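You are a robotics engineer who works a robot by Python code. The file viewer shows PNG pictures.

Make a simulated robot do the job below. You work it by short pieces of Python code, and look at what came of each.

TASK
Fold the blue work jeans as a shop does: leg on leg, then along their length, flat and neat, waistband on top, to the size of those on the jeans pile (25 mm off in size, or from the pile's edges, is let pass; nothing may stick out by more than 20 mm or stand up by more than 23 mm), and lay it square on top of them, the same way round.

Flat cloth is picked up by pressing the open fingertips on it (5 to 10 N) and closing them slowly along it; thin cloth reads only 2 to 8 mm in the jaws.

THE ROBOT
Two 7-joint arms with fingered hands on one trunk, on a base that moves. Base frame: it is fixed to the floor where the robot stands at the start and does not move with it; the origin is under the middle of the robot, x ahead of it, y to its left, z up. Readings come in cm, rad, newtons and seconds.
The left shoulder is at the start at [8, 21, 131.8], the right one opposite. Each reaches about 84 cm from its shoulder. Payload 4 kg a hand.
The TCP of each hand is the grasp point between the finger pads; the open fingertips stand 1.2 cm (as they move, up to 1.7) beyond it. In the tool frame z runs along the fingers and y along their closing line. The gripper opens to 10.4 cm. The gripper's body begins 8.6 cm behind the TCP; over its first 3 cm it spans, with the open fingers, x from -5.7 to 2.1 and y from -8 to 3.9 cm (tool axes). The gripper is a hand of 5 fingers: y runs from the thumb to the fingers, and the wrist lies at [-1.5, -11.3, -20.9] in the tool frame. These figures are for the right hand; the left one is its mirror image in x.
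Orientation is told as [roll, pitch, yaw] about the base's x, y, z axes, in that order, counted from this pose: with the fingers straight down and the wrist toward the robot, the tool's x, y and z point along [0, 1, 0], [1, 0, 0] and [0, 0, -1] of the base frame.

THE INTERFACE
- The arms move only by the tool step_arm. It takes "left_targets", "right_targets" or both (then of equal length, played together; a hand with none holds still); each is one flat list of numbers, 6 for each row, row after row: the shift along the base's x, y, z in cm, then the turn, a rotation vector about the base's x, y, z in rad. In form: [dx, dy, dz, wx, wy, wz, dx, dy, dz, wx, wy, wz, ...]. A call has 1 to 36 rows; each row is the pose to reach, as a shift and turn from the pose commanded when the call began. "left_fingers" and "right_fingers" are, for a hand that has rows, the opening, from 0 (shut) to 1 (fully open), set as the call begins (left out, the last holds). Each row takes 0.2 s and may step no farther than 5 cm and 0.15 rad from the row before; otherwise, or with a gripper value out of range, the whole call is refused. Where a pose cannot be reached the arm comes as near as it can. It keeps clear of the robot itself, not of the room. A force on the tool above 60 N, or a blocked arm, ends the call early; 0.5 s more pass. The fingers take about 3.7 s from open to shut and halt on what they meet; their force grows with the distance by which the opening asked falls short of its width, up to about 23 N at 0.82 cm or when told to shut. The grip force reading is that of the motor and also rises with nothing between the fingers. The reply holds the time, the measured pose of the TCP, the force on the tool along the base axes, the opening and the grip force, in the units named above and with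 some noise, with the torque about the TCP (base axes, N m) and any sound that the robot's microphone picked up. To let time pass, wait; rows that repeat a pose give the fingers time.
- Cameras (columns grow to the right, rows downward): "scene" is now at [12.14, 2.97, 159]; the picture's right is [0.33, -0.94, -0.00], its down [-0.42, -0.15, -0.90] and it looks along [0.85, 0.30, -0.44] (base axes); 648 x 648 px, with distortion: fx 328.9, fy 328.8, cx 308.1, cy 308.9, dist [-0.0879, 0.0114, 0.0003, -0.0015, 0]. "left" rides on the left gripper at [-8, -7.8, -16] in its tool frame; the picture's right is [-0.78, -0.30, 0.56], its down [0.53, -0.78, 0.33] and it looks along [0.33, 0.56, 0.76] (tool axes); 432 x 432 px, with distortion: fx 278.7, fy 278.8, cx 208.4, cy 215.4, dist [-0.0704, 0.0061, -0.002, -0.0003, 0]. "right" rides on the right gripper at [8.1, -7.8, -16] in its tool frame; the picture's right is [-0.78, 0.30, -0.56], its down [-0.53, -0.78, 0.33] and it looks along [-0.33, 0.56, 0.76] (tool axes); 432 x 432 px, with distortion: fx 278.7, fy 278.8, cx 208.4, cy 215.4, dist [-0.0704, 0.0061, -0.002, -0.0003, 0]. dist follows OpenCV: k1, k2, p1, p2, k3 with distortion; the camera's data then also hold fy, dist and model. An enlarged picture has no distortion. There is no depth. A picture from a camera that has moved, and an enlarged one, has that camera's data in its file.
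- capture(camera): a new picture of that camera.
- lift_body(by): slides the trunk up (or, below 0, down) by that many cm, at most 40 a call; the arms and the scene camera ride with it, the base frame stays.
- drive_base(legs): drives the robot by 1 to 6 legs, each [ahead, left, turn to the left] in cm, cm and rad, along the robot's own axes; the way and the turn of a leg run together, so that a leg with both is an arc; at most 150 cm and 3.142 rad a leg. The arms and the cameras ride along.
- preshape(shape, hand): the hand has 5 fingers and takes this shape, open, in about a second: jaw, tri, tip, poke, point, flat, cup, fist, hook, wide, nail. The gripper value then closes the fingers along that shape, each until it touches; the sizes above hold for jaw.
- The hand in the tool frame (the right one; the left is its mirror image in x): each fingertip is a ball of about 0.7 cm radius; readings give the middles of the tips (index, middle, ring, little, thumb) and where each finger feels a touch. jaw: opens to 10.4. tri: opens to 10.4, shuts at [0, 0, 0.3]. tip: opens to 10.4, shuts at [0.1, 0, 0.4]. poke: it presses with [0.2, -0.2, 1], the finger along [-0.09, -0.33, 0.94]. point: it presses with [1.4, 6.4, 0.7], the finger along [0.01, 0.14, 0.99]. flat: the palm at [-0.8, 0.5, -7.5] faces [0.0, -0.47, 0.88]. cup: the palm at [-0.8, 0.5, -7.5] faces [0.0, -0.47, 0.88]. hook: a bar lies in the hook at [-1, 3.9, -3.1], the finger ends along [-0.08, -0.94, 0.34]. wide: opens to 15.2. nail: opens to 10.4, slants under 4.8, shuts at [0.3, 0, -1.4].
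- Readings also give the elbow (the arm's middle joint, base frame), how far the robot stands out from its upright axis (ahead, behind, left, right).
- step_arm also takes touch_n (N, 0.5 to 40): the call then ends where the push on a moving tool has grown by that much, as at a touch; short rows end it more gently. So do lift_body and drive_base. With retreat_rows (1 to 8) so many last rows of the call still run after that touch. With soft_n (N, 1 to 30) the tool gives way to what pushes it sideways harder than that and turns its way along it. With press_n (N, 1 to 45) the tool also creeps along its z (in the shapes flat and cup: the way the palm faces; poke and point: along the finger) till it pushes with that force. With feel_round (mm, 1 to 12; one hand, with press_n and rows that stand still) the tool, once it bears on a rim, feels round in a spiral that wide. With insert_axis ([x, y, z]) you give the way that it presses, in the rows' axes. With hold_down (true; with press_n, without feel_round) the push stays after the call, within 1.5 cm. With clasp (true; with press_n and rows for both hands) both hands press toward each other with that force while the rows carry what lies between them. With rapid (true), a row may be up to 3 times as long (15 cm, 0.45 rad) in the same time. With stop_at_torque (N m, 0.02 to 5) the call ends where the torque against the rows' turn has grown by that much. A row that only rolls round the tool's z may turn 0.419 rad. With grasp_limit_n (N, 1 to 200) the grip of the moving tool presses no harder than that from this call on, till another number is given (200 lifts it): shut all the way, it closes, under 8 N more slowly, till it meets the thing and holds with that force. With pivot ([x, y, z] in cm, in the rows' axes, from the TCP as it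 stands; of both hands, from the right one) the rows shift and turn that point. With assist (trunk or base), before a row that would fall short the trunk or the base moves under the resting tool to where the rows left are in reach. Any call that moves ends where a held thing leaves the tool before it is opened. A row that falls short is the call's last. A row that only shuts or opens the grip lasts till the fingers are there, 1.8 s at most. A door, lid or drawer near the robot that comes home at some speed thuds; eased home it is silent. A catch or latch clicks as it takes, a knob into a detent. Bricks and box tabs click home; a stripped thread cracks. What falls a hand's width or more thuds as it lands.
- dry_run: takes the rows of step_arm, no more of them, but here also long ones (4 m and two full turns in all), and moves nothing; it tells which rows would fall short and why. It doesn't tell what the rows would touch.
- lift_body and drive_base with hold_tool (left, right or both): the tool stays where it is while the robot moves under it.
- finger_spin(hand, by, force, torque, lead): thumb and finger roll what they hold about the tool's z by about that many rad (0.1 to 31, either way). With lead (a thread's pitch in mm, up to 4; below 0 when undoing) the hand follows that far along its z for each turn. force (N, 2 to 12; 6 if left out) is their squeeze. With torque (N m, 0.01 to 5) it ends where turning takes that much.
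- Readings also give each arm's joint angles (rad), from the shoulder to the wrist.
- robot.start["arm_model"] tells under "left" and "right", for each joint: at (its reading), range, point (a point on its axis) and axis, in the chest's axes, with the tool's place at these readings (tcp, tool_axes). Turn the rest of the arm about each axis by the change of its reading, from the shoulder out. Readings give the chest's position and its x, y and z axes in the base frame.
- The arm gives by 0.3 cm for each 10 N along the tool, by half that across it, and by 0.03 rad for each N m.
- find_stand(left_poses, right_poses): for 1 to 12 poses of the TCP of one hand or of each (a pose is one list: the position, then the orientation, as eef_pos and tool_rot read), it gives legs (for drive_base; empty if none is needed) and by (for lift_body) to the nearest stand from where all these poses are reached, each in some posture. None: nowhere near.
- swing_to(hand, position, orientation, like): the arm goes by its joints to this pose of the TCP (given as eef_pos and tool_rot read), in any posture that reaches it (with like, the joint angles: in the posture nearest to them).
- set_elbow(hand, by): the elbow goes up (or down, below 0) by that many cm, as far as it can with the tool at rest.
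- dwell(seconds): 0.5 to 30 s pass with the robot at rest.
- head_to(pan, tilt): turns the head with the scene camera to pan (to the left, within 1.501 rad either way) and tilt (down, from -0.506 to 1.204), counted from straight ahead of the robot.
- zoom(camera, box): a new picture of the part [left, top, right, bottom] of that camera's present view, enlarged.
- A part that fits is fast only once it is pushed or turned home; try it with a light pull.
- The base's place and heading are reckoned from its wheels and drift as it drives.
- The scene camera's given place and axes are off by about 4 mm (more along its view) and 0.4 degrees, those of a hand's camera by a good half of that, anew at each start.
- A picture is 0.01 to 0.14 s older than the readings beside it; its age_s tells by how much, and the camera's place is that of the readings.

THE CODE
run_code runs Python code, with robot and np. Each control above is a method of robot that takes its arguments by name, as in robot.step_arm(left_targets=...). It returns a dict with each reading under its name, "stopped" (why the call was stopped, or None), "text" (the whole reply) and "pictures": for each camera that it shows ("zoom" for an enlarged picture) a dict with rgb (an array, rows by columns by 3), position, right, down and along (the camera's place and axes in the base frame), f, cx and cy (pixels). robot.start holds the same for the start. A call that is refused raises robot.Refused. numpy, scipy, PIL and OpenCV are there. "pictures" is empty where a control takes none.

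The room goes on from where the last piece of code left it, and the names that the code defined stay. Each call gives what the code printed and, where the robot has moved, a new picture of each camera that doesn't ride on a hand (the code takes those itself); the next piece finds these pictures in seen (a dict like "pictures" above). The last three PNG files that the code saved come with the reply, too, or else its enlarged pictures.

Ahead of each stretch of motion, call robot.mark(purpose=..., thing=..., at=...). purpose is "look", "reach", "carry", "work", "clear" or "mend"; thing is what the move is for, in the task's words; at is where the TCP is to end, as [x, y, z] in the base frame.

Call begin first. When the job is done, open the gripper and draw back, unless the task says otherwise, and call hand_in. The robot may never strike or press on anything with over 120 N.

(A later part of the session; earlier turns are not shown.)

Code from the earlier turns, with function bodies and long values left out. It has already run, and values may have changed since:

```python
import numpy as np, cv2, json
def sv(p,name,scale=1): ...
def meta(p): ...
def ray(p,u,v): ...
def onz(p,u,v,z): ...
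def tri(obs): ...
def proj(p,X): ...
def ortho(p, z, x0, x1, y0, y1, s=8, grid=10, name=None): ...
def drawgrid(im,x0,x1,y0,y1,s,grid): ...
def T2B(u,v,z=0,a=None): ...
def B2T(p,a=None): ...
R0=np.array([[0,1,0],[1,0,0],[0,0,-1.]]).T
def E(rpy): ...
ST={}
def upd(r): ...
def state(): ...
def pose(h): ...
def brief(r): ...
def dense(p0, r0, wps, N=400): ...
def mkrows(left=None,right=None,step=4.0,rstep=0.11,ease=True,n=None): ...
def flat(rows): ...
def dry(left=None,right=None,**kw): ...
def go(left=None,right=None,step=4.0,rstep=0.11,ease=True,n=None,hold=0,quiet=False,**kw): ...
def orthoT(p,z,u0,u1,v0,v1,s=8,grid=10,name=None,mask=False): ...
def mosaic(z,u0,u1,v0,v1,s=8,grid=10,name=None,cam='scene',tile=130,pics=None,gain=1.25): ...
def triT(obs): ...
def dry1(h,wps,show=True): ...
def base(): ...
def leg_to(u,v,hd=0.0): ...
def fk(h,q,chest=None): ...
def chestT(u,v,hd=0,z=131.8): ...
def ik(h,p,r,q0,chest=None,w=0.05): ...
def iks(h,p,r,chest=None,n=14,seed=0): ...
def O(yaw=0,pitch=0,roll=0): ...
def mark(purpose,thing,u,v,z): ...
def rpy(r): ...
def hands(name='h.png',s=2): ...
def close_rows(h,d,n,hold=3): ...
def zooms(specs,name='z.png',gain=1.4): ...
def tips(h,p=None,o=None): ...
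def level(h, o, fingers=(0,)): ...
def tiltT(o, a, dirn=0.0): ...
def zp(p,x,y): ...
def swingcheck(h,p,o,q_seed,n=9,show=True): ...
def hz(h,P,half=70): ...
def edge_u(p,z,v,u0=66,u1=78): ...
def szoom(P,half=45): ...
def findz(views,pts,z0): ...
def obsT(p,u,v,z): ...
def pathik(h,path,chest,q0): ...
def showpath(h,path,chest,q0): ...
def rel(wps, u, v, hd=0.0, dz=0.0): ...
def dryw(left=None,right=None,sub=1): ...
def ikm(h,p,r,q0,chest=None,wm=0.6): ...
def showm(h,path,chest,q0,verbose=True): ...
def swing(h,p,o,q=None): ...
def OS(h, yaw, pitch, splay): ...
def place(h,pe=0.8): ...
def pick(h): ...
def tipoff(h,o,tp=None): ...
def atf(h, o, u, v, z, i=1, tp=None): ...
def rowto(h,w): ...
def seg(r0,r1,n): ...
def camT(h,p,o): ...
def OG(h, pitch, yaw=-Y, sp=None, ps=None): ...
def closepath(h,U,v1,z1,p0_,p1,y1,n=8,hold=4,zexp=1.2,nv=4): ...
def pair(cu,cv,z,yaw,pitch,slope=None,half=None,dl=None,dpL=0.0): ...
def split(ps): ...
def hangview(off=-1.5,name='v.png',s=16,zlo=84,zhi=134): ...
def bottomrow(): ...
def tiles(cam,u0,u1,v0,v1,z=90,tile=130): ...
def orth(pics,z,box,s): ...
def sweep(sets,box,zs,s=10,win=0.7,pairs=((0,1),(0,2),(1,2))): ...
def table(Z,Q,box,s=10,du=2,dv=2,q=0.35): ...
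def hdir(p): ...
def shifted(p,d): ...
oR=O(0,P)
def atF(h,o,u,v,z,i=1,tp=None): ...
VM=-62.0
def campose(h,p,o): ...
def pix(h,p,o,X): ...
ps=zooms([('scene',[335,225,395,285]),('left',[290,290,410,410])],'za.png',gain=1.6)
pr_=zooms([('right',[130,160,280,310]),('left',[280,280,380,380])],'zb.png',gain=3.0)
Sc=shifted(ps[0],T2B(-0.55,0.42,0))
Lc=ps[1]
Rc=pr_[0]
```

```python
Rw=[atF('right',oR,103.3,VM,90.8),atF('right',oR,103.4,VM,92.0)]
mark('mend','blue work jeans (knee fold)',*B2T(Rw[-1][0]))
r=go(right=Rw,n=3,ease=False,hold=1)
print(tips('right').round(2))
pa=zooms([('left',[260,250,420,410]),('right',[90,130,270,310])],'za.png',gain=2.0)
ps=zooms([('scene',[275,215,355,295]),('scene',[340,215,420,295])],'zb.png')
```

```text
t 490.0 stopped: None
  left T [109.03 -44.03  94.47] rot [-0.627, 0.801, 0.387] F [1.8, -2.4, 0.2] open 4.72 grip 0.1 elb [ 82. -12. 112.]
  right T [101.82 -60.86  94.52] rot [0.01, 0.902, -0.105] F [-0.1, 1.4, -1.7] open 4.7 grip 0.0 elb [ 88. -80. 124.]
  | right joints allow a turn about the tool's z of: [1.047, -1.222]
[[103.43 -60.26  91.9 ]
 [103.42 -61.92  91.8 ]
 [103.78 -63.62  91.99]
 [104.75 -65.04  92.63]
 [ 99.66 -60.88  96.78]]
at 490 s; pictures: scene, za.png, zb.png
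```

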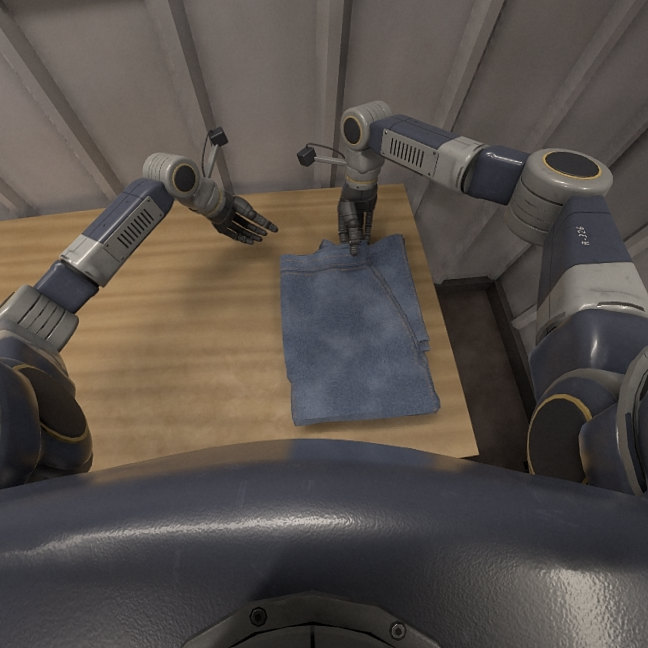

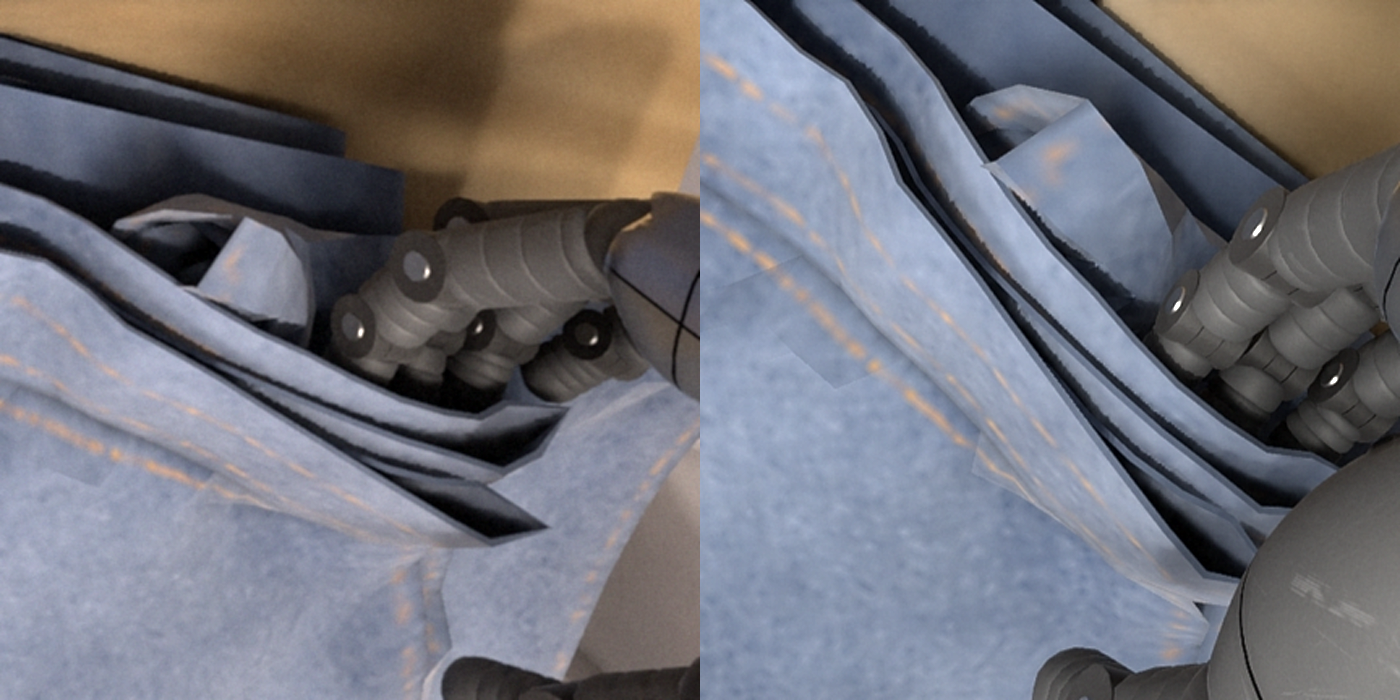

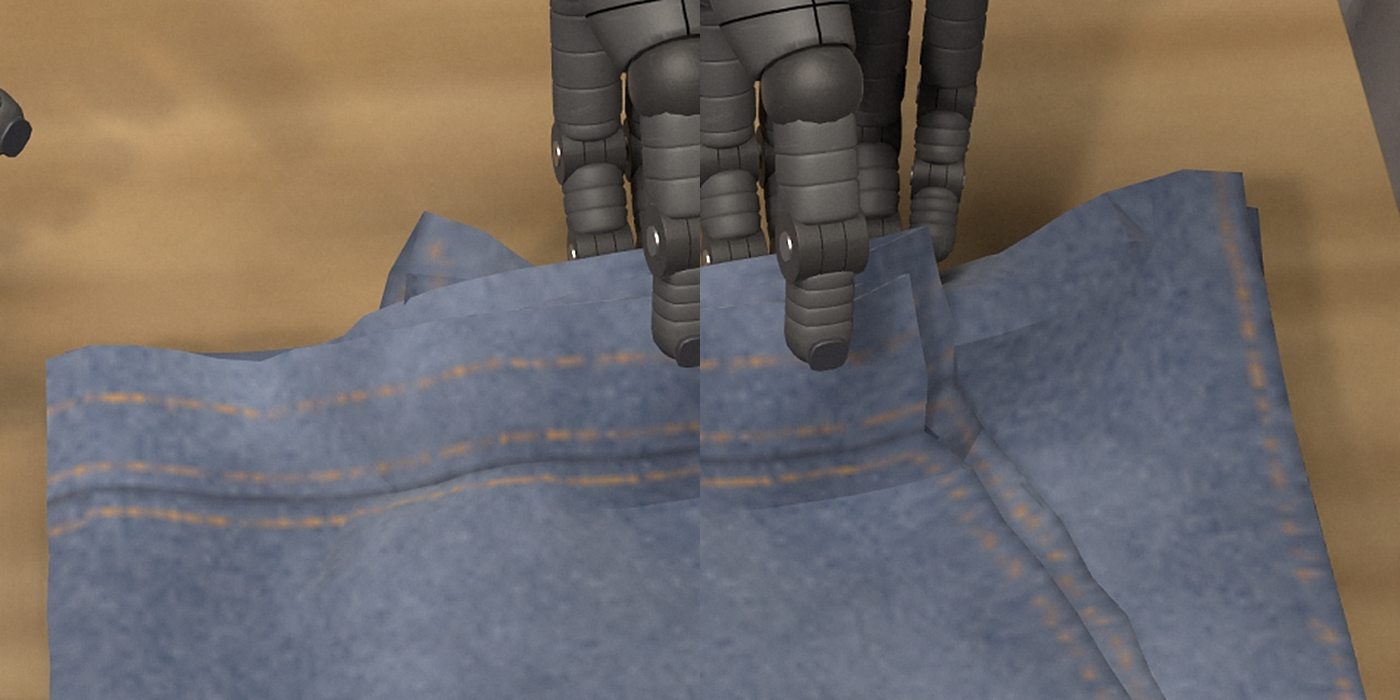

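```python
Lc,Rc=pa;Sc=shifted(ps[1],T2B(-0.55,0.42,0))
for k,v in {'top corner':[zp(Sc,209,274),zp(Lc,548,528)],'low corner':[zp(Sc,224,227),zp(Lc,570,406)],'top kink':[zp(Lc,490,544),zp(Rc,510,575)],'low kink':[zp(Lc,507,467),zp(Rc,560,508)],'bottom kink':[zp(Lc,478,416),zp(Rc,570,449)],'bottom kink2':[zp(Lc,503,403),zp(Rc,602,451)],'knee tip':[zp(Lc,246,217),zp(Rc,388,100)],'knee 2':[zp(Lc,197,286),zp(Rc,285,165)],'knee notch':[zp(Lc,315,270),zp(Rc,487,210)]}.items(): print(k,triT(v))
for nm,(p,x,y) in {'top edge':zp(Rc,370,400),'bottom edge':zp(Rc,470,365)}.items(): print(nm,[B2T(onz(p,x,y,z)).round(2).tolist() for z in (92,93,94)])
```

```text
top corner (array([102.18, -63.77,  94.53]), [0.02, 0.02])
low corner (array([104.47, -64.77,  93.27]), [0.09, 0.09])
top kink (array([101.43, -62.8 ,  94.19]), [0.03, 0.03])
low kink (array([103.12, -62.73,  94.  ]), [0.05, 0.05])
bottom kink (array([103.84, -62.52,  93.14]), [0.02, 0.02])
bottom kink2 (array([104.22, -63.06,  93.16]), [0.02, 0.02])
knee tip (array([106.89, -55.97,  91.58]), [0.0, 0.0])
knee 2 (array([104.98, -55.21,  91.69]), [0.11, 0.11])
knee notch (array([106.06, -58.72,  91.2 ]), [0.26, 0.26])
top edge [[102.05, -59.14, 92.0], [102.45, -58.81, 93.0], [102.85, -58.48, 94.0]]
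bottom edge [[103.79, -60.27, 92.0], [104.1, -59.88, 93.0], [104.4, -59.49, 94.0]]
at 490 s; pictures: none, as the robot has not moved
```

```python
p0,o0=pose('right');t0=np.array(ST['right_fingertips'][1]);t1=np.array([t0[0],0.95,0.45]);f0=tips('right')[1]
f1=np.array([102.1,VM,91.7]);rows=[];n=8
for k in range(1,n+1):
    s=k/n;d=B2T(oR.as_matrix()@R0@(t0+(t1-t0)*s));f=f0+(f1-f0)*min(1,k/4)
    rows.append(np.r_[T2B(*(f-d))-p0,(oR*o0.inv()).as_rotvec()])
rows=np.array(rows+[rows[-1]]*4);print(B2T(p0+rows[-1,:3]))
mark('reach','blue work jeans (waistband)',*B2T(p0+rows[-1,:3]))
ST.pop('right_touch',None)
r=upd(robot.step_arm(right_targets=rows.round(4).ravel().tolist(),right_fingers=0.0,grasp_limit_n=9));brief(r)
print(tips('right').round(2),ST.get('right_touch'))
pa=zooms([('left',[260,250,420,410]),('right',[110,140,290,320])],'za.png',gain=2.0)
ps=zooms([('scene',[275,215,355,295]),('scene',[340,215,420,295])],'zb.png')
```

```text
[101.86196764 -60.93        92.72388505]
t 492.6 stopped: None
  left T [109.02 -44.02  94.47] rot [-0.627, 0.801, 0.387] F [1.9, -2.4, 0.1] open 4.72 grip 0.1 elb [ 82. -12. 112.]
  right T [101.86 -60.95  92.76] rot [-0.004, 0.904, -0.108] F [-1.2, 1.0, 0.3] open 0.0 grip 8.9 elb [ 88. -79. 123.]
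  | right joints allow a turn about the tool's z of: [1.047, -1.047]
[[101.82 -60.27  91.99]
 [101.92 -62.07  92.04]
 [101.79 -63.77  92.68]
 [102.86 -65.22  93.45]
 [100.83 -60.94  93.39]] None
at 493 s; pictures: scene, za.png, zb.png
```

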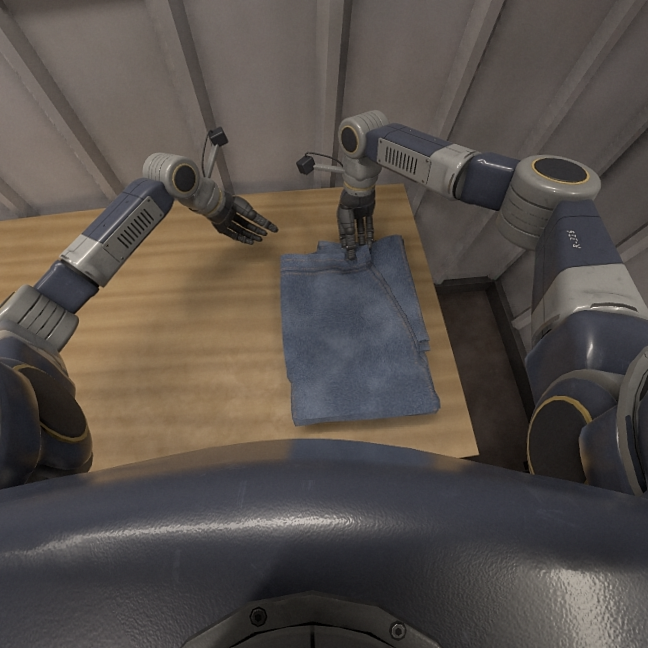

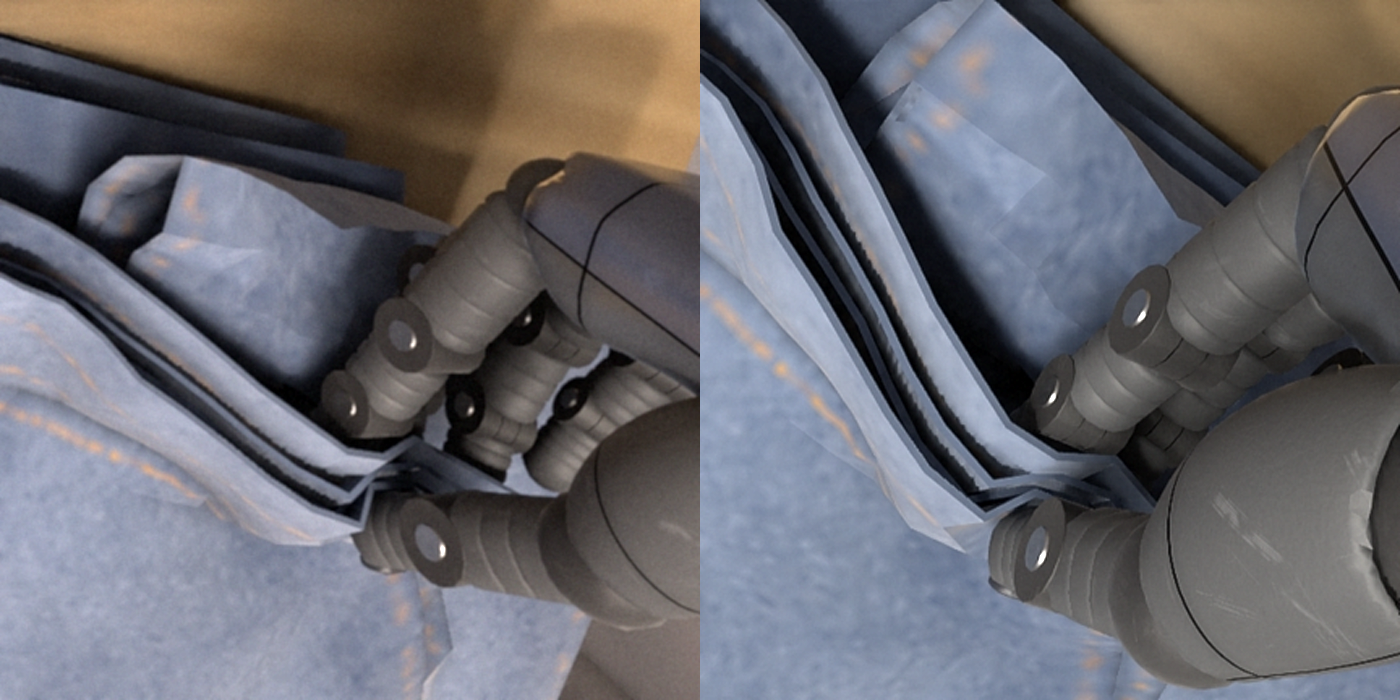

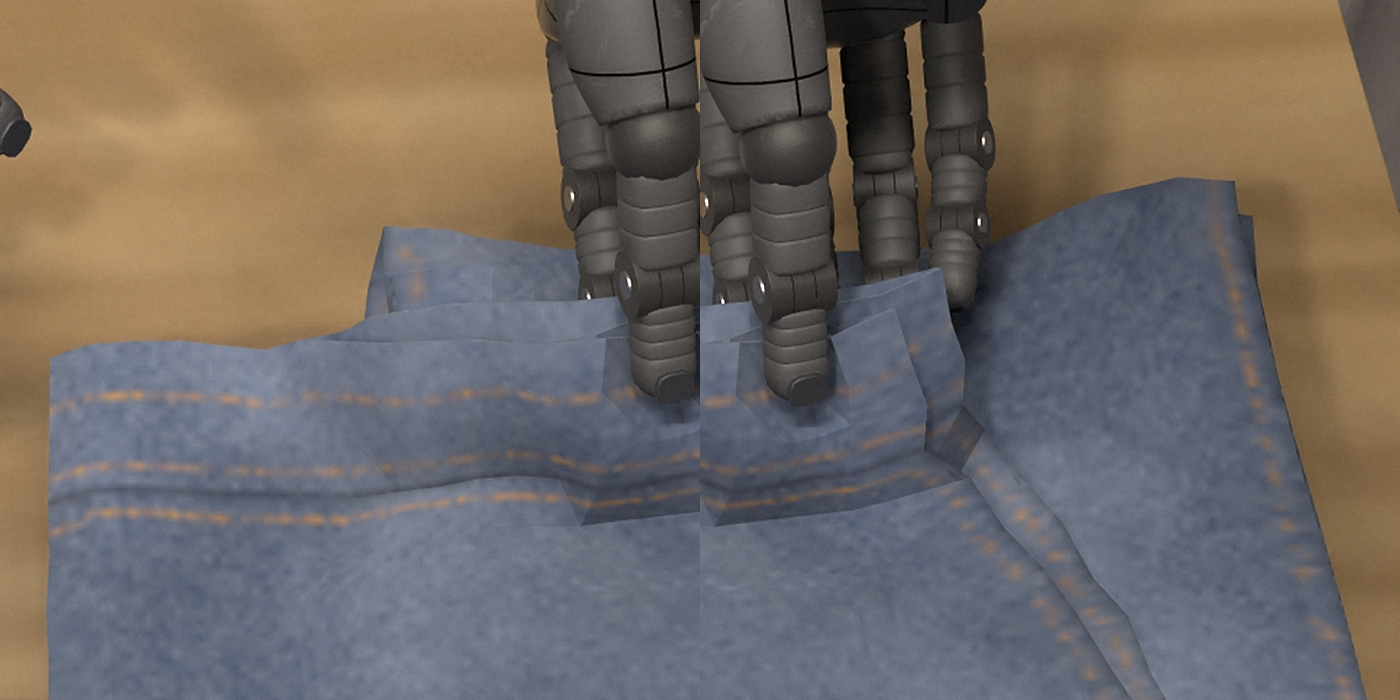

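```python
p0,o0=pose('right');p1=p0+T2B(3.6,-0.6,0.1)
print(dryw(right=[(p1,oR),(p1+T2B(4,0,0),O(0,0.8))]))
mark('work','blue work jeans (waistband)',*B2T(p1))
r=go(right=[(p1,oR)],n=7,hold=1)
pics=mosaic(89,60,120,-85,-35,s=16,grid=5,name='m.png')
pa=zooms([('left',[260,220,420,380]),('right',[110,170,290,350])],'za.png',gain=2.0)
```

```text
every row is in reach
t 494.6 stopped: None
  left T [109.02 -44.01  94.47] rot [-0.627, 0.801, 0.387] F [1.8, -2.3, 0.2] open 4.72 grip 0.1 elb [ 82. -12. 112.]
  right T [105.37 -61.48  92.83] rot [-0.005, 0.899, -0.117] F [-2.2, 2.4, 1.0] open 0.0 grip 9.5 elb [ 89. -76. 123.]
  | right joints allow a turn about the tool's z of: [0.698, -0.698]
at 495 s; pictures: scene, m.png, za.png
```

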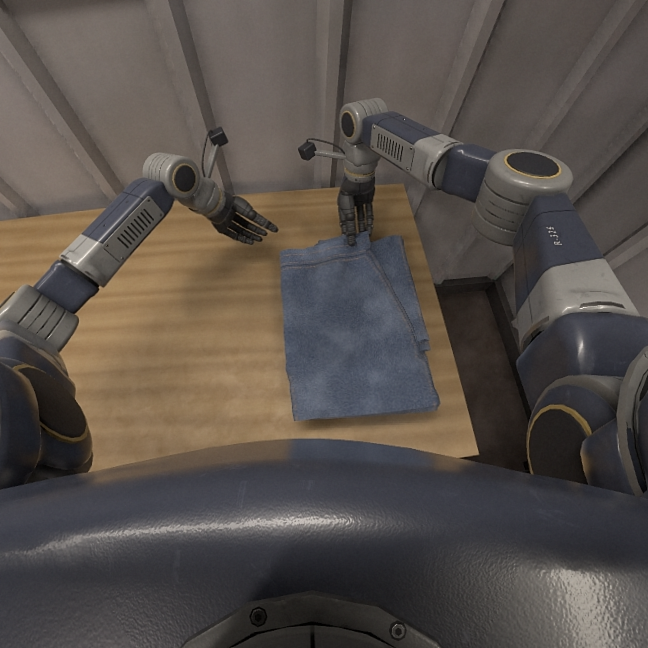

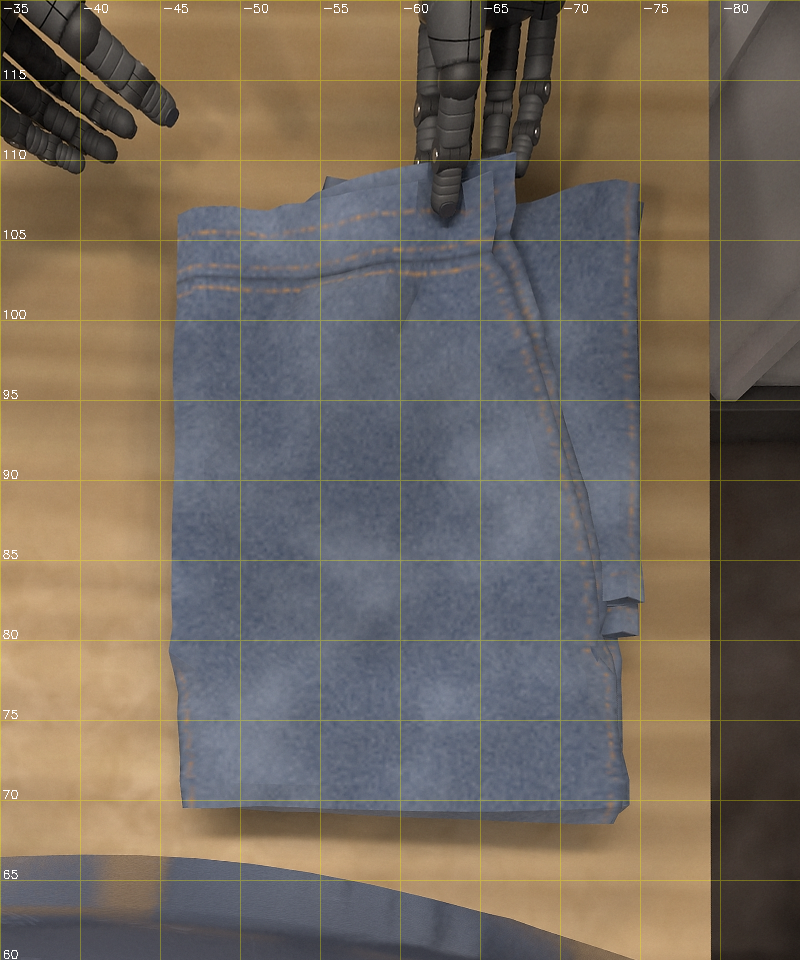

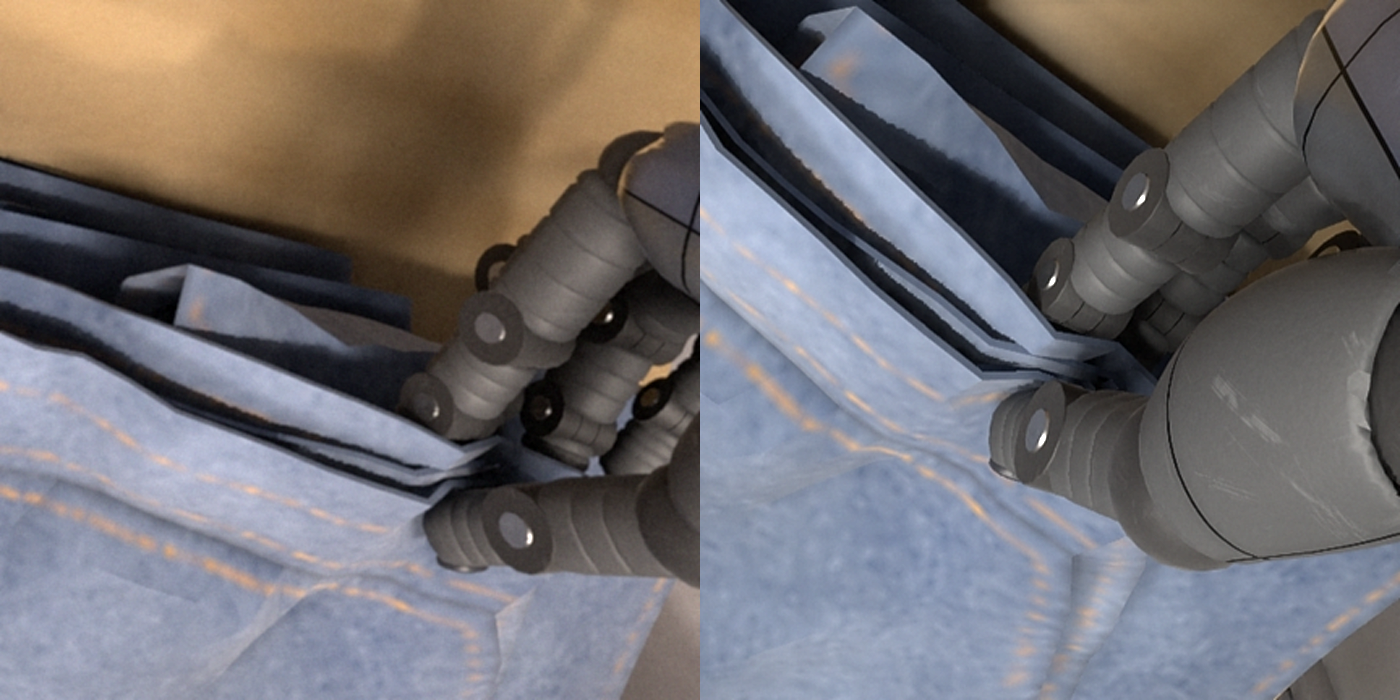

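```python
Lc,Rc=pa
for k,v in {'knee tip':[zp(Lc,187,264),zp(Rc,157,8)],'knee 2':[zp(Lc,174,324),zp(Rc,103,68)],'knee notch':[zp(Lc,330,340),zp(Rc,340,210)],'bottom kink':[zp(Lc,450,470),zp(Rc,355,358)],'top kink':[zp(Lc,430,502),zp(Rc,283,378)]}.items(): print(k,triT(v))
pn=zooms([('scene',[375,365,450,440]),('scene',[270,365,345,440])],'za.png',gain=1.7)
pm=zooms([('scene',[375,305,450,380]),('scene',[340,215,420,295])],'zb.png',gain=1.7)
print(B2T(pn[0]['position']))
```

```text
knee tip (array([107.85, -55.13,  89.73]), [0.01, 0.01])
knee 2 (array([106.5 , -54.93,  90.22]), [0.01, 0.01])
knee notch (array([106.38, -60.63,  88.9 ]), [0.1, 0.1])
bottom kink (array([105.26, -61.37,  92.62]), [0.04, 0.04])
top kink (array([104.76, -60.11,  93.54]), [0.05, 0.05])
[ 63.82519727 -48.45624308 152.14      ]
at 495 s; pictures: za.png, zb.png
```

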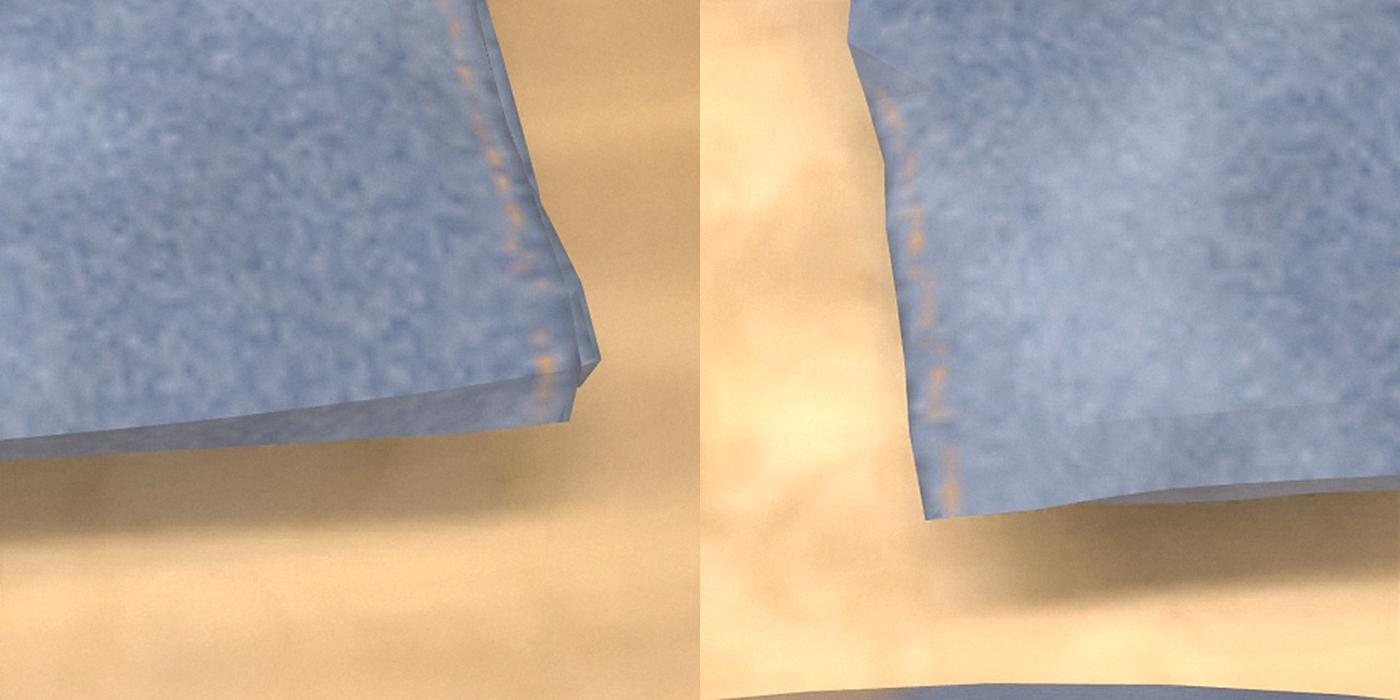

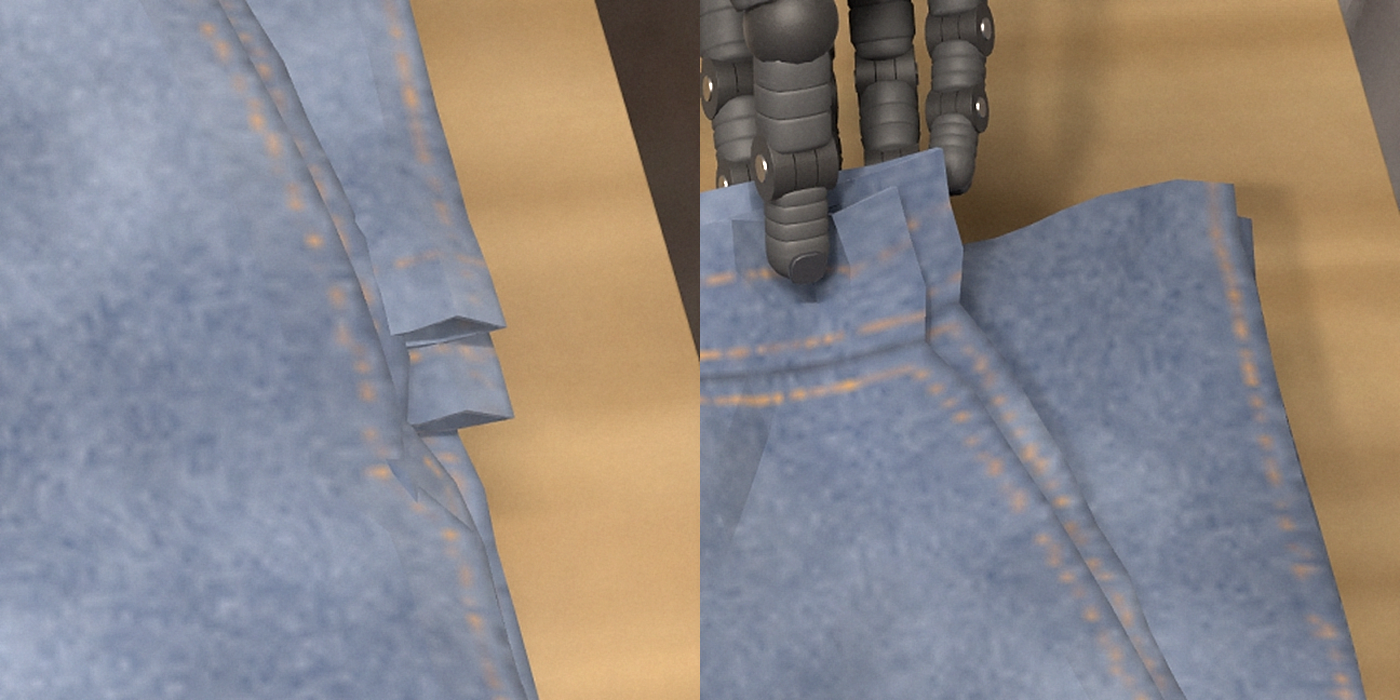

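```python
p0,o0=pose('right');p1=p0+T2B(0.6,-0.1,-0.6)
p2=T2B(110.6,-62.3,92.3);o2=O(0,0.8)
print(dryw(right=[(p1,oR),(p2,o2)]))
mark('work','blue work jeans (waistband)',*B2T(p1))
r=go(right=[(p1,oR)],n=2,ease=False)
mark('clear','blue work jeans',*B2T(p2))
r=go(right=[(p1+T2B(0,0,0.2),oR)],n=2,hold=2,ease=False,right_fingers=0.25)
r=go(right=[(p2,o2)],n=6)
pics=mosaic(89,60,120,-85,-35,s=16,grid=5,name='m.png')
pa=zooms([('left',[280,240,420,380]),('right',[60,220,240,400])],'za.png',gain=2.0)
ps=zooms([('scene',[275,215,355,295]),('scene',[340,215,420,295])],'zb.png')
```

```text
every row is in reach
t 495.7 stopped: None
  left T [109.01 -44.01  94.48] rot [-0.627, 0.801, 0.387] F [1.7, -2.4, 0.1] open 4.72 grip 0.0 elb [ 82. -12. 112.]
  right T [105.99 -61.59  92.21] rot [0.007, 0.899, -0.108] F [-1.8, 2.5, 0.0] open 0.0 grip 9.2 elb [ 89. -75. 122.]
  | right joints allow a turn about the tool's z of: [0.524, -0.524]
t 496.9 stopped: None
  left T [109.01 -44.01  94.47] rot [-0.627, 0.801, 0.387] F [1.8, -2.3, 0.2] open 4.72 grip 0.0 elb [ 82. -12. 112.]
  right T [106.07 -61.63  92.47] rot [0.007, 0.899, -0.1] F [1.1, 1.8, 0.7] open 2.62 grip 0.0 elb [ 89. -75. 123.]
  | right joints allow a turn about the tool's z of: [0.524, -0.524]
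t 499.0 stopped: None
  left T [109.02 -44.    94.47] rot [-0.627, 0.801, 0.387] F [1.9, -2.7, 0.6] open 4.72 grip 0.0 elb [ 82. -12. 112.]
  right T [110.59 -62.29  92.31] rot [-0.01, 0.798, -0.122] F [-1.1, 3.6, -0.3] open 2.59 grip 0.1 elb [ 89. -72. 123.]
  | right joints allow a turn about the tool's z of: [0.349, -0.175]
at 499 s; pictures: scene, m.png, za.png, zb.png
```

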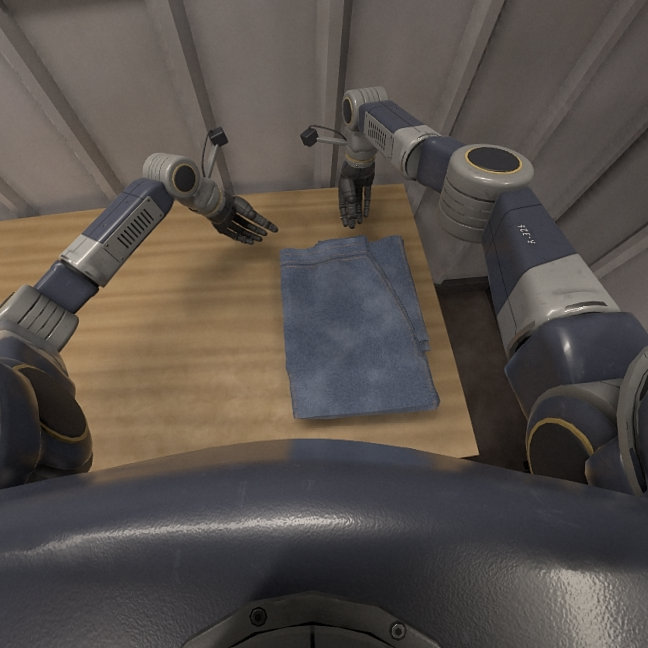

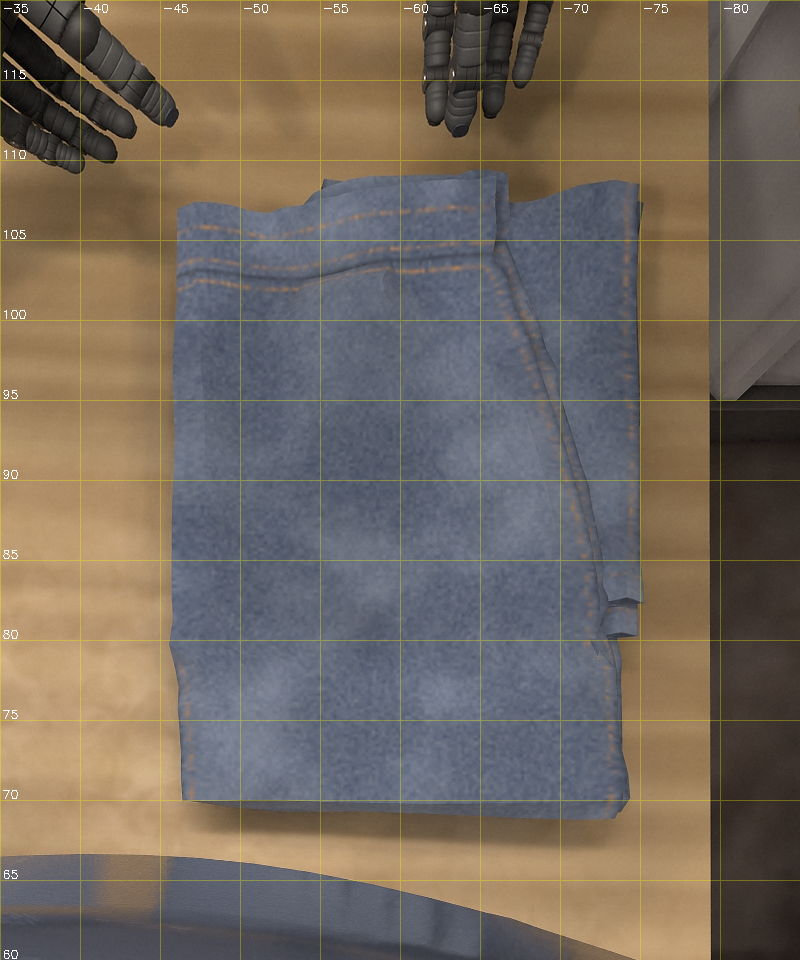

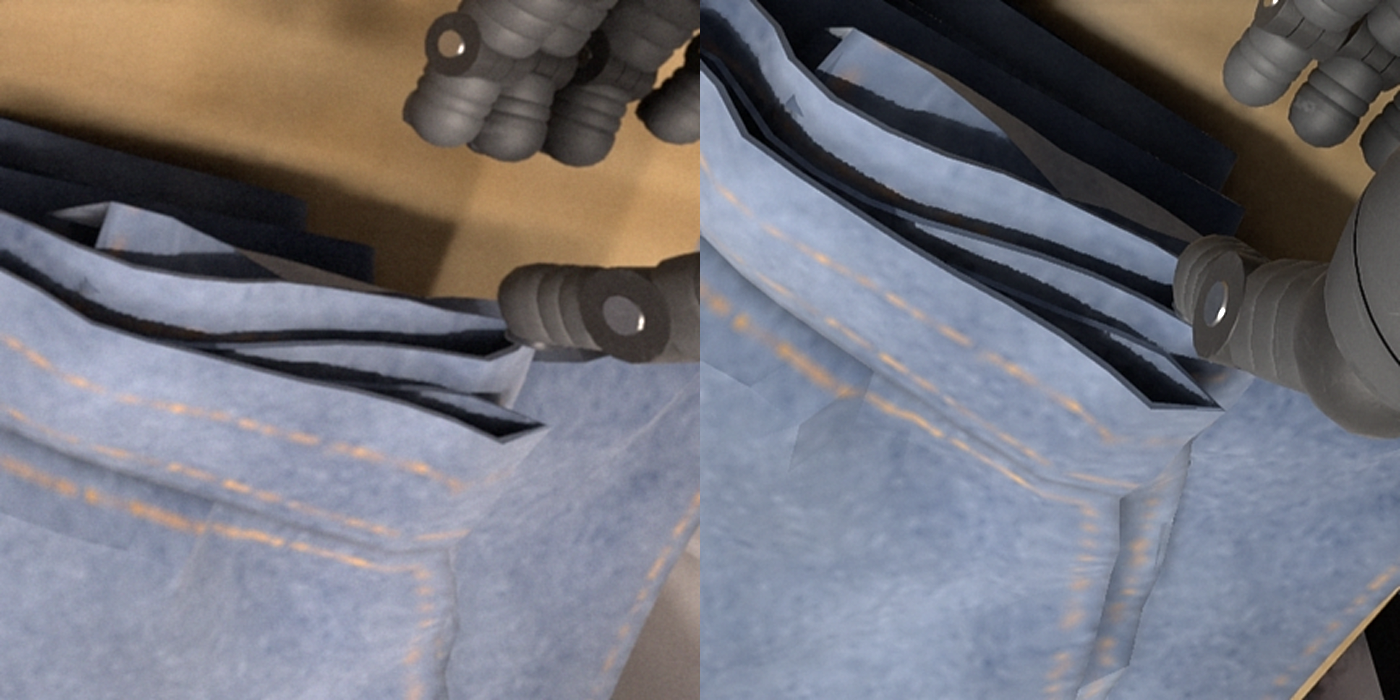

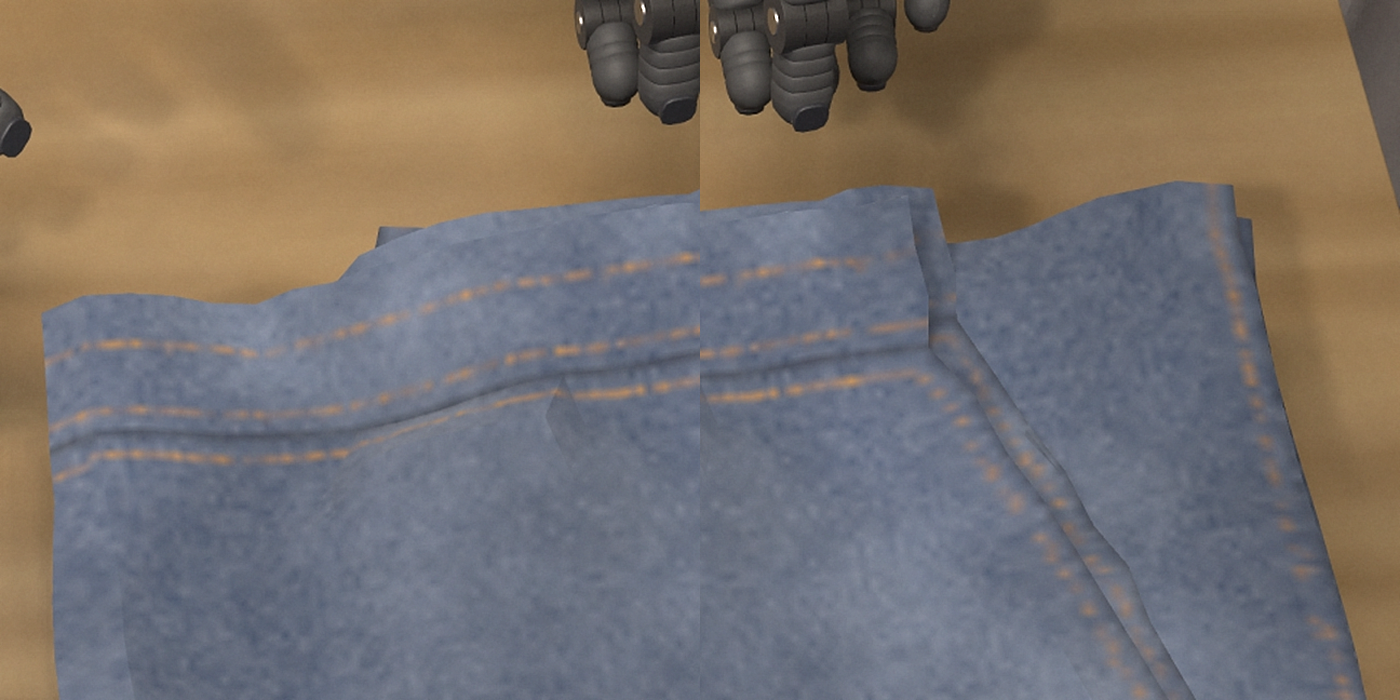

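```python
Lc,Rc=pa;Sc=shifted(ps[1],T2B(-0.55,0.42,0));Sd=shifted(ps[0],T2B(-0.55,0.42,0))
for k,v in {'top corner':[zp(Sc,208,195),zp(Lc,547,426),zp(Rc,523,409)],'top corner LR':[zp(Lc,547,426),zp(Rc,523,409)],'top kink':[zp(Lc,502,441),zp(Rc,451,407)],'low corner':[zp(Sc,233,188),zp(Lc,537,338)],'seam':[zp(Sc,229,346),zp(Rc,420,498)],'knee tip':[zp(Lc,110,203),zp(Rc,154,28)],'knee 2':[zp(Lc,96,246),zp(Rc,119,69)],'ridge':[zp(Lc,95,323),zp(Rc,40,131)],'bottom':[zp(Lc,213,280),zp(Rc,240,150)],'pile corner':[zp(Lc,374,248),zp(Rc,542,212)]}.items(): print(k,triT(v))
for nm,(p,x,y) in {'knee right':zp(Sc,531,186),'knee right low':zp(Sc,551,219),'wb left':zp(Sd,42,314)}.items(): print(nm,[B2T(onz(p,x,y,z)).round(2).tolist() for z in (89.5,90.5)])
```

```text
top corner (array([105.96, -64.73,  92.52]), [0.07, 0.07, 0.13])
top corner LR (array([105.85, -64.96,  92.33]), [0.07, 0.07])
top kink (array([105.53, -63.38,  92.77]), [0.09, 0.09])
low corner (array([107.3 , -65.81,  90.78]), [0.03, 0.03])
seam (array([102.14, -64.89,  91.36]), [0.16, 0.16])
knee tip (array([107.85, -54.99,  89.53]), [0.03, 0.03])
knee 2 (array([106.88, -54.88,  89.72]), [0.06, 0.06])
ridge (array([105.79, -54.32,  91.16]), [0.03, 0.03])
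bottom (array([106.81, -57.59,  90.15]), [0.07, 0.07])
pile corner (array([107.2 , -65.64,  86.09]), [0.11, 0.11])
knee right [[107.54, -74.28, 89.5], [106.84, -73.86, 90.5]]
knee right low [[106.43, -74.59, 89.5], [105.74, -74.17, 90.5]]
wb left [[106.0, -45.71, 89.5], [105.32, -45.75, 90.5]]
at 499 s; pictures: none, as the robot has not moved
```

```python
oP=O(0,0.57);VP=-62.6
Rw=[atF('right',O(0,0.72),110.3,VP,93.6),atF('right',O(0,0.63),107,VP,94.8),atF('right',oP,104,VP,94.3),atF('right',oP,103.1,VP,92.8)]
dn=atF('right',oP,103.1,VP,89.6)
for w in Rw+[dn]: print(B2T(w[0]).round(1),(tipoff('right',w[1])+B2T(w[0])).round(1).tolist())
t=dryw(right=Rw+[dn]);print(t)
if 'every row' in t:
    mark('reach','blue work jeans (waistband)',*B2T(Rw[-1][0]))
    r=go(right=Rw,step=2.5,rstep=0.08)
    mark('work','blue work jeans (waistband)',*B2T(dn[0]))
    r=go(right=[dn],n=9,ease=False,touch_n=6)
    print(tips('right').round(2),ST.get('right_touch'))
    L,R=hands()
```

```text
[109.1 -61.5  95.2] [[110.4, -60.9, 93.6], [110.3, -62.6, 93.6], [110.7, -64.2, 93.7], [111.6, -65.8, 94.7], [107.4, -61.5, 96.3]]
[105.6 -61.5  96.3] [[107.1, -60.9, 94.8], [107.0, -62.6, 94.8], [107.3, -64.2, 95.0], [108.2, -65.8, 96.0], [103.8, -61.5, 97.3]]
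[102.6 -61.5  95.7] [[104.1, -60.9, 94.3], [104.0, -62.6, 94.3], [104.3, -64.2, 94.5], [105.2, -65.8, 95.5], [100.7, -61.5, 96.6]]
[101.7 -61.5  94.2] [[103.2, -60.9, 92.8], [103.1, -62.6, 92.8], [103.4, -64.2, 93.0], [104.3, -65.8, 94.0], [99.8, -61.5, 95.1]]
[101.7 -61.5  91. ] [[103.2, -60.9, 89.6], [103.1, -62.6, 89.6], [103.4, -64.2, 89.8], [104.3, -65.8, 90.8], [99.8, -61.5, 91.9]]
every row is in reach
t 501.4 stopped: None
  left T [109.01 -44.04  94.47] rot [-0.627, 0.801, 0.387] F [3.5, -1.7, 0.8] open 4.72 grip 0.0 elb [ 82. -12. 112.]
  right T [101.62 -61.55  94.22] rot [0.0, 0.576, -0.106] F [0.4, 1.0, 0.5] open 2.59 grip 0.1 elb [ 85. -86. 126.]
  | right joints allow a turn about the tool's z of: [1.571, -1.745]
t 504.0 stopped: stopped in row 9 (right hand): the force on the tool changed by as much as was asked; the commanded pose now lies on the row's line, as far along as the tool got
  left T [108.99 -44.01  94.49] rot [-0.627, 0.799, 0.387] F [3.5, -1.8, 0.8] open 4.72 grip 0.1 elb [ 82. -12. 112.]
  right T [101.73 -61.5   91.55] rot [-0.002, 0.565, -0.107] F [-0.6, 2.2, 5.3] open 2.46 grip 0.0 elb [ 85. -85. 125.]
  | right joints allow a turn about the tool's z of: [1.571, -1.571]
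  | stopped in row 9 (right hand): the force on the tool changed by as much as was asked; the commanded pose now lies on the row's line, as far along as the tool got
[[103.23 -60.89  90.15]
 [103.17 -62.58  90.11]
 [103.52 -64.17  90.34]
 [104.34 -65.78  91.4 ]
 [ 99.84 -61.52  92.39]] None
at 504 s; pictures: scene, h.png
```

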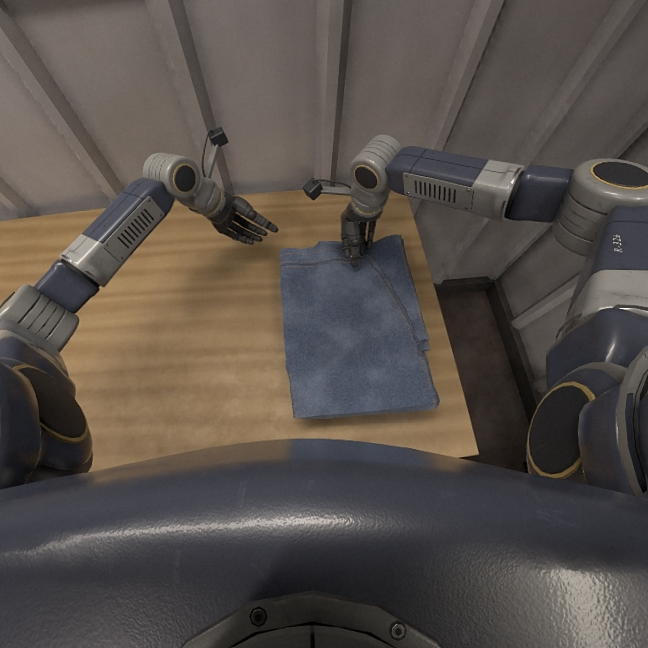

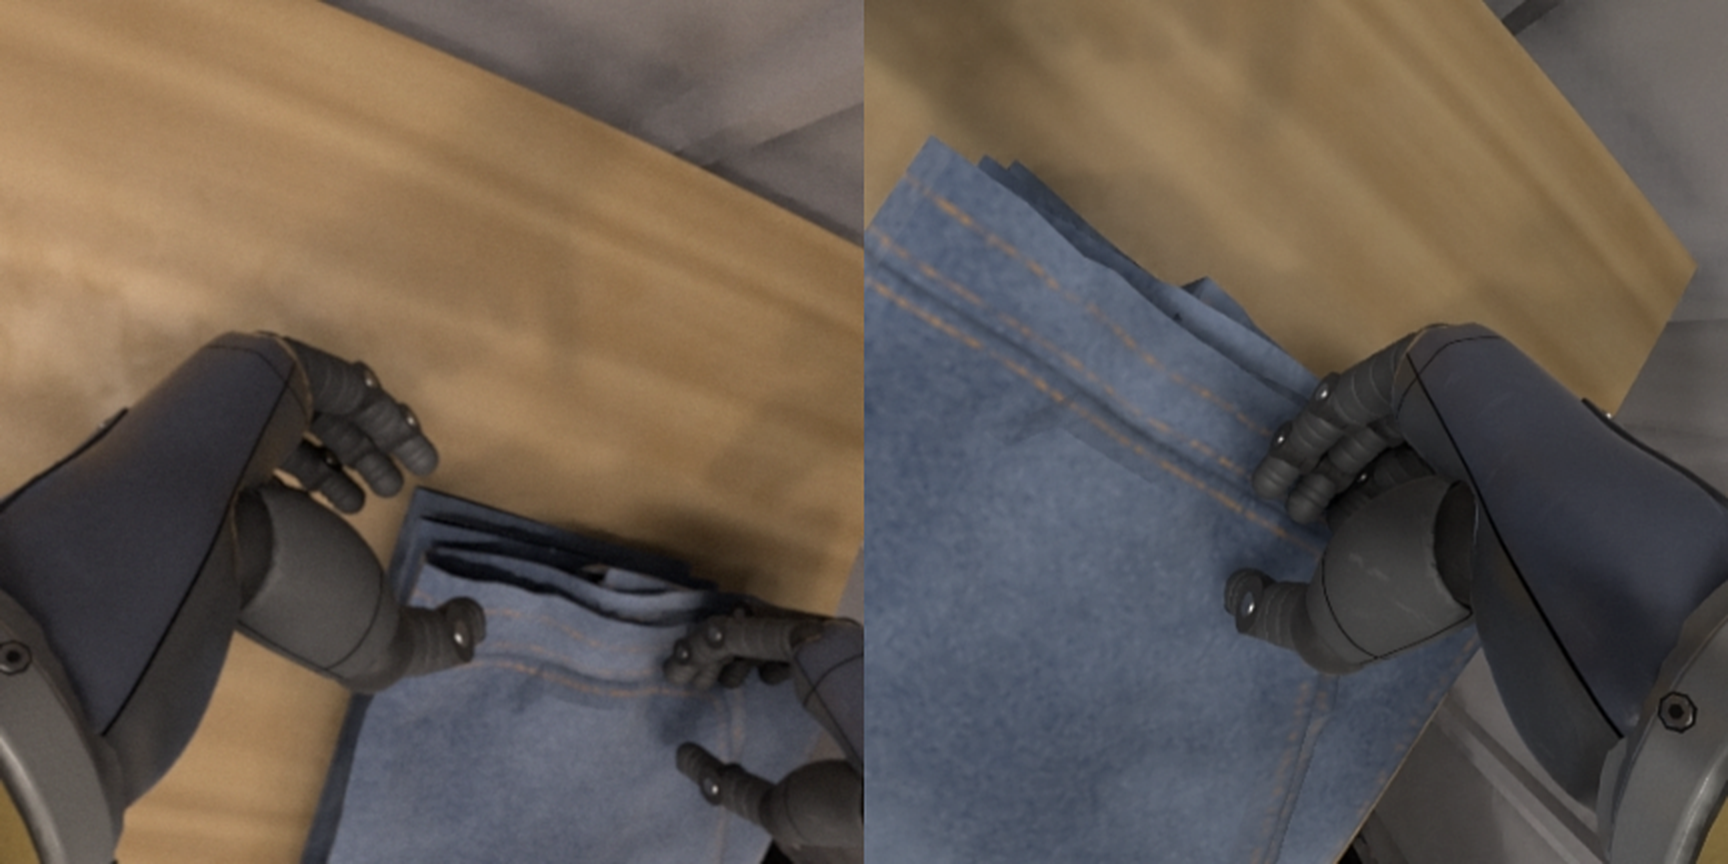

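```python
mosaic(89,95,115,-80,-40,s=20,grid=5,name='m0.png')
Rw=[atF('right',oP,103.4,VP,90.5),atF('right',oP,104.2,VP-0.3,90.6)]
mark('work','blue work jeans (waistband)',*B2T(Rw[-1][0]))
r=go(right=Rw,n=4,ease=False)
Rw=[atF('right',oP,104.3,VP-0.3,92.5),atF('right',O(0,0.6),105.5,VP-0.6,94.8),(T2B(109,-63.5,97),O(0,0.68))]
print(dryw(right=Rw))
mark('clear','blue work jeans',109,-63.5,97)
r=go(right=Rw,n=8)
pics=mosaic(89,60,120,-85,-35,s=16,grid=5,name='m.png')
pa=zooms([('left',[280,240,420,380]),('right',[60,220,260,420])],'za.png',gain=2.0)
ps=zooms([('scene',[275,215,355,295]),('scene',[340,215,420,295])],'zb.png')
```

```text
t 505.1 stopped: None
  left T [108.99 -44.02  94.49] rot [-0.627, 0.799, 0.387] F [3.5, -1.7, 0.8] open 4.72 grip 0.0 elb [ 82. -12. 112.]
  right T [102.65 -61.71  91.91] rot [0.007, 0.567, -0.108] F [-4.4, 1.4, 3.0] open 2.51 grip 0.1 elb [ 85. -85. 124.]
  | right joints allow a turn about the tool's z of: [1.571, -1.571]
every row is in reach
t 507.1 stopped: None
  left T [109.03 -44.02  94.47] rot [-0.627, 0.801, 0.387] F [2.5, -2.1, -0.3] open 4.72 grip 0.1 elb [ 82. -12. 112.]
  right T [109.11 -63.51  97.02] rot [0.0, 0.688, -0.115] F [0.4, 0.5, -2.0] open 2.57 grip 0.1 elb [ 88. -80. 126.]
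  | right joints allow a turn about the tool's z of: [1.047, -0.873]
at 507 s; pictures: scene, m.png, za.png, zb.png
```

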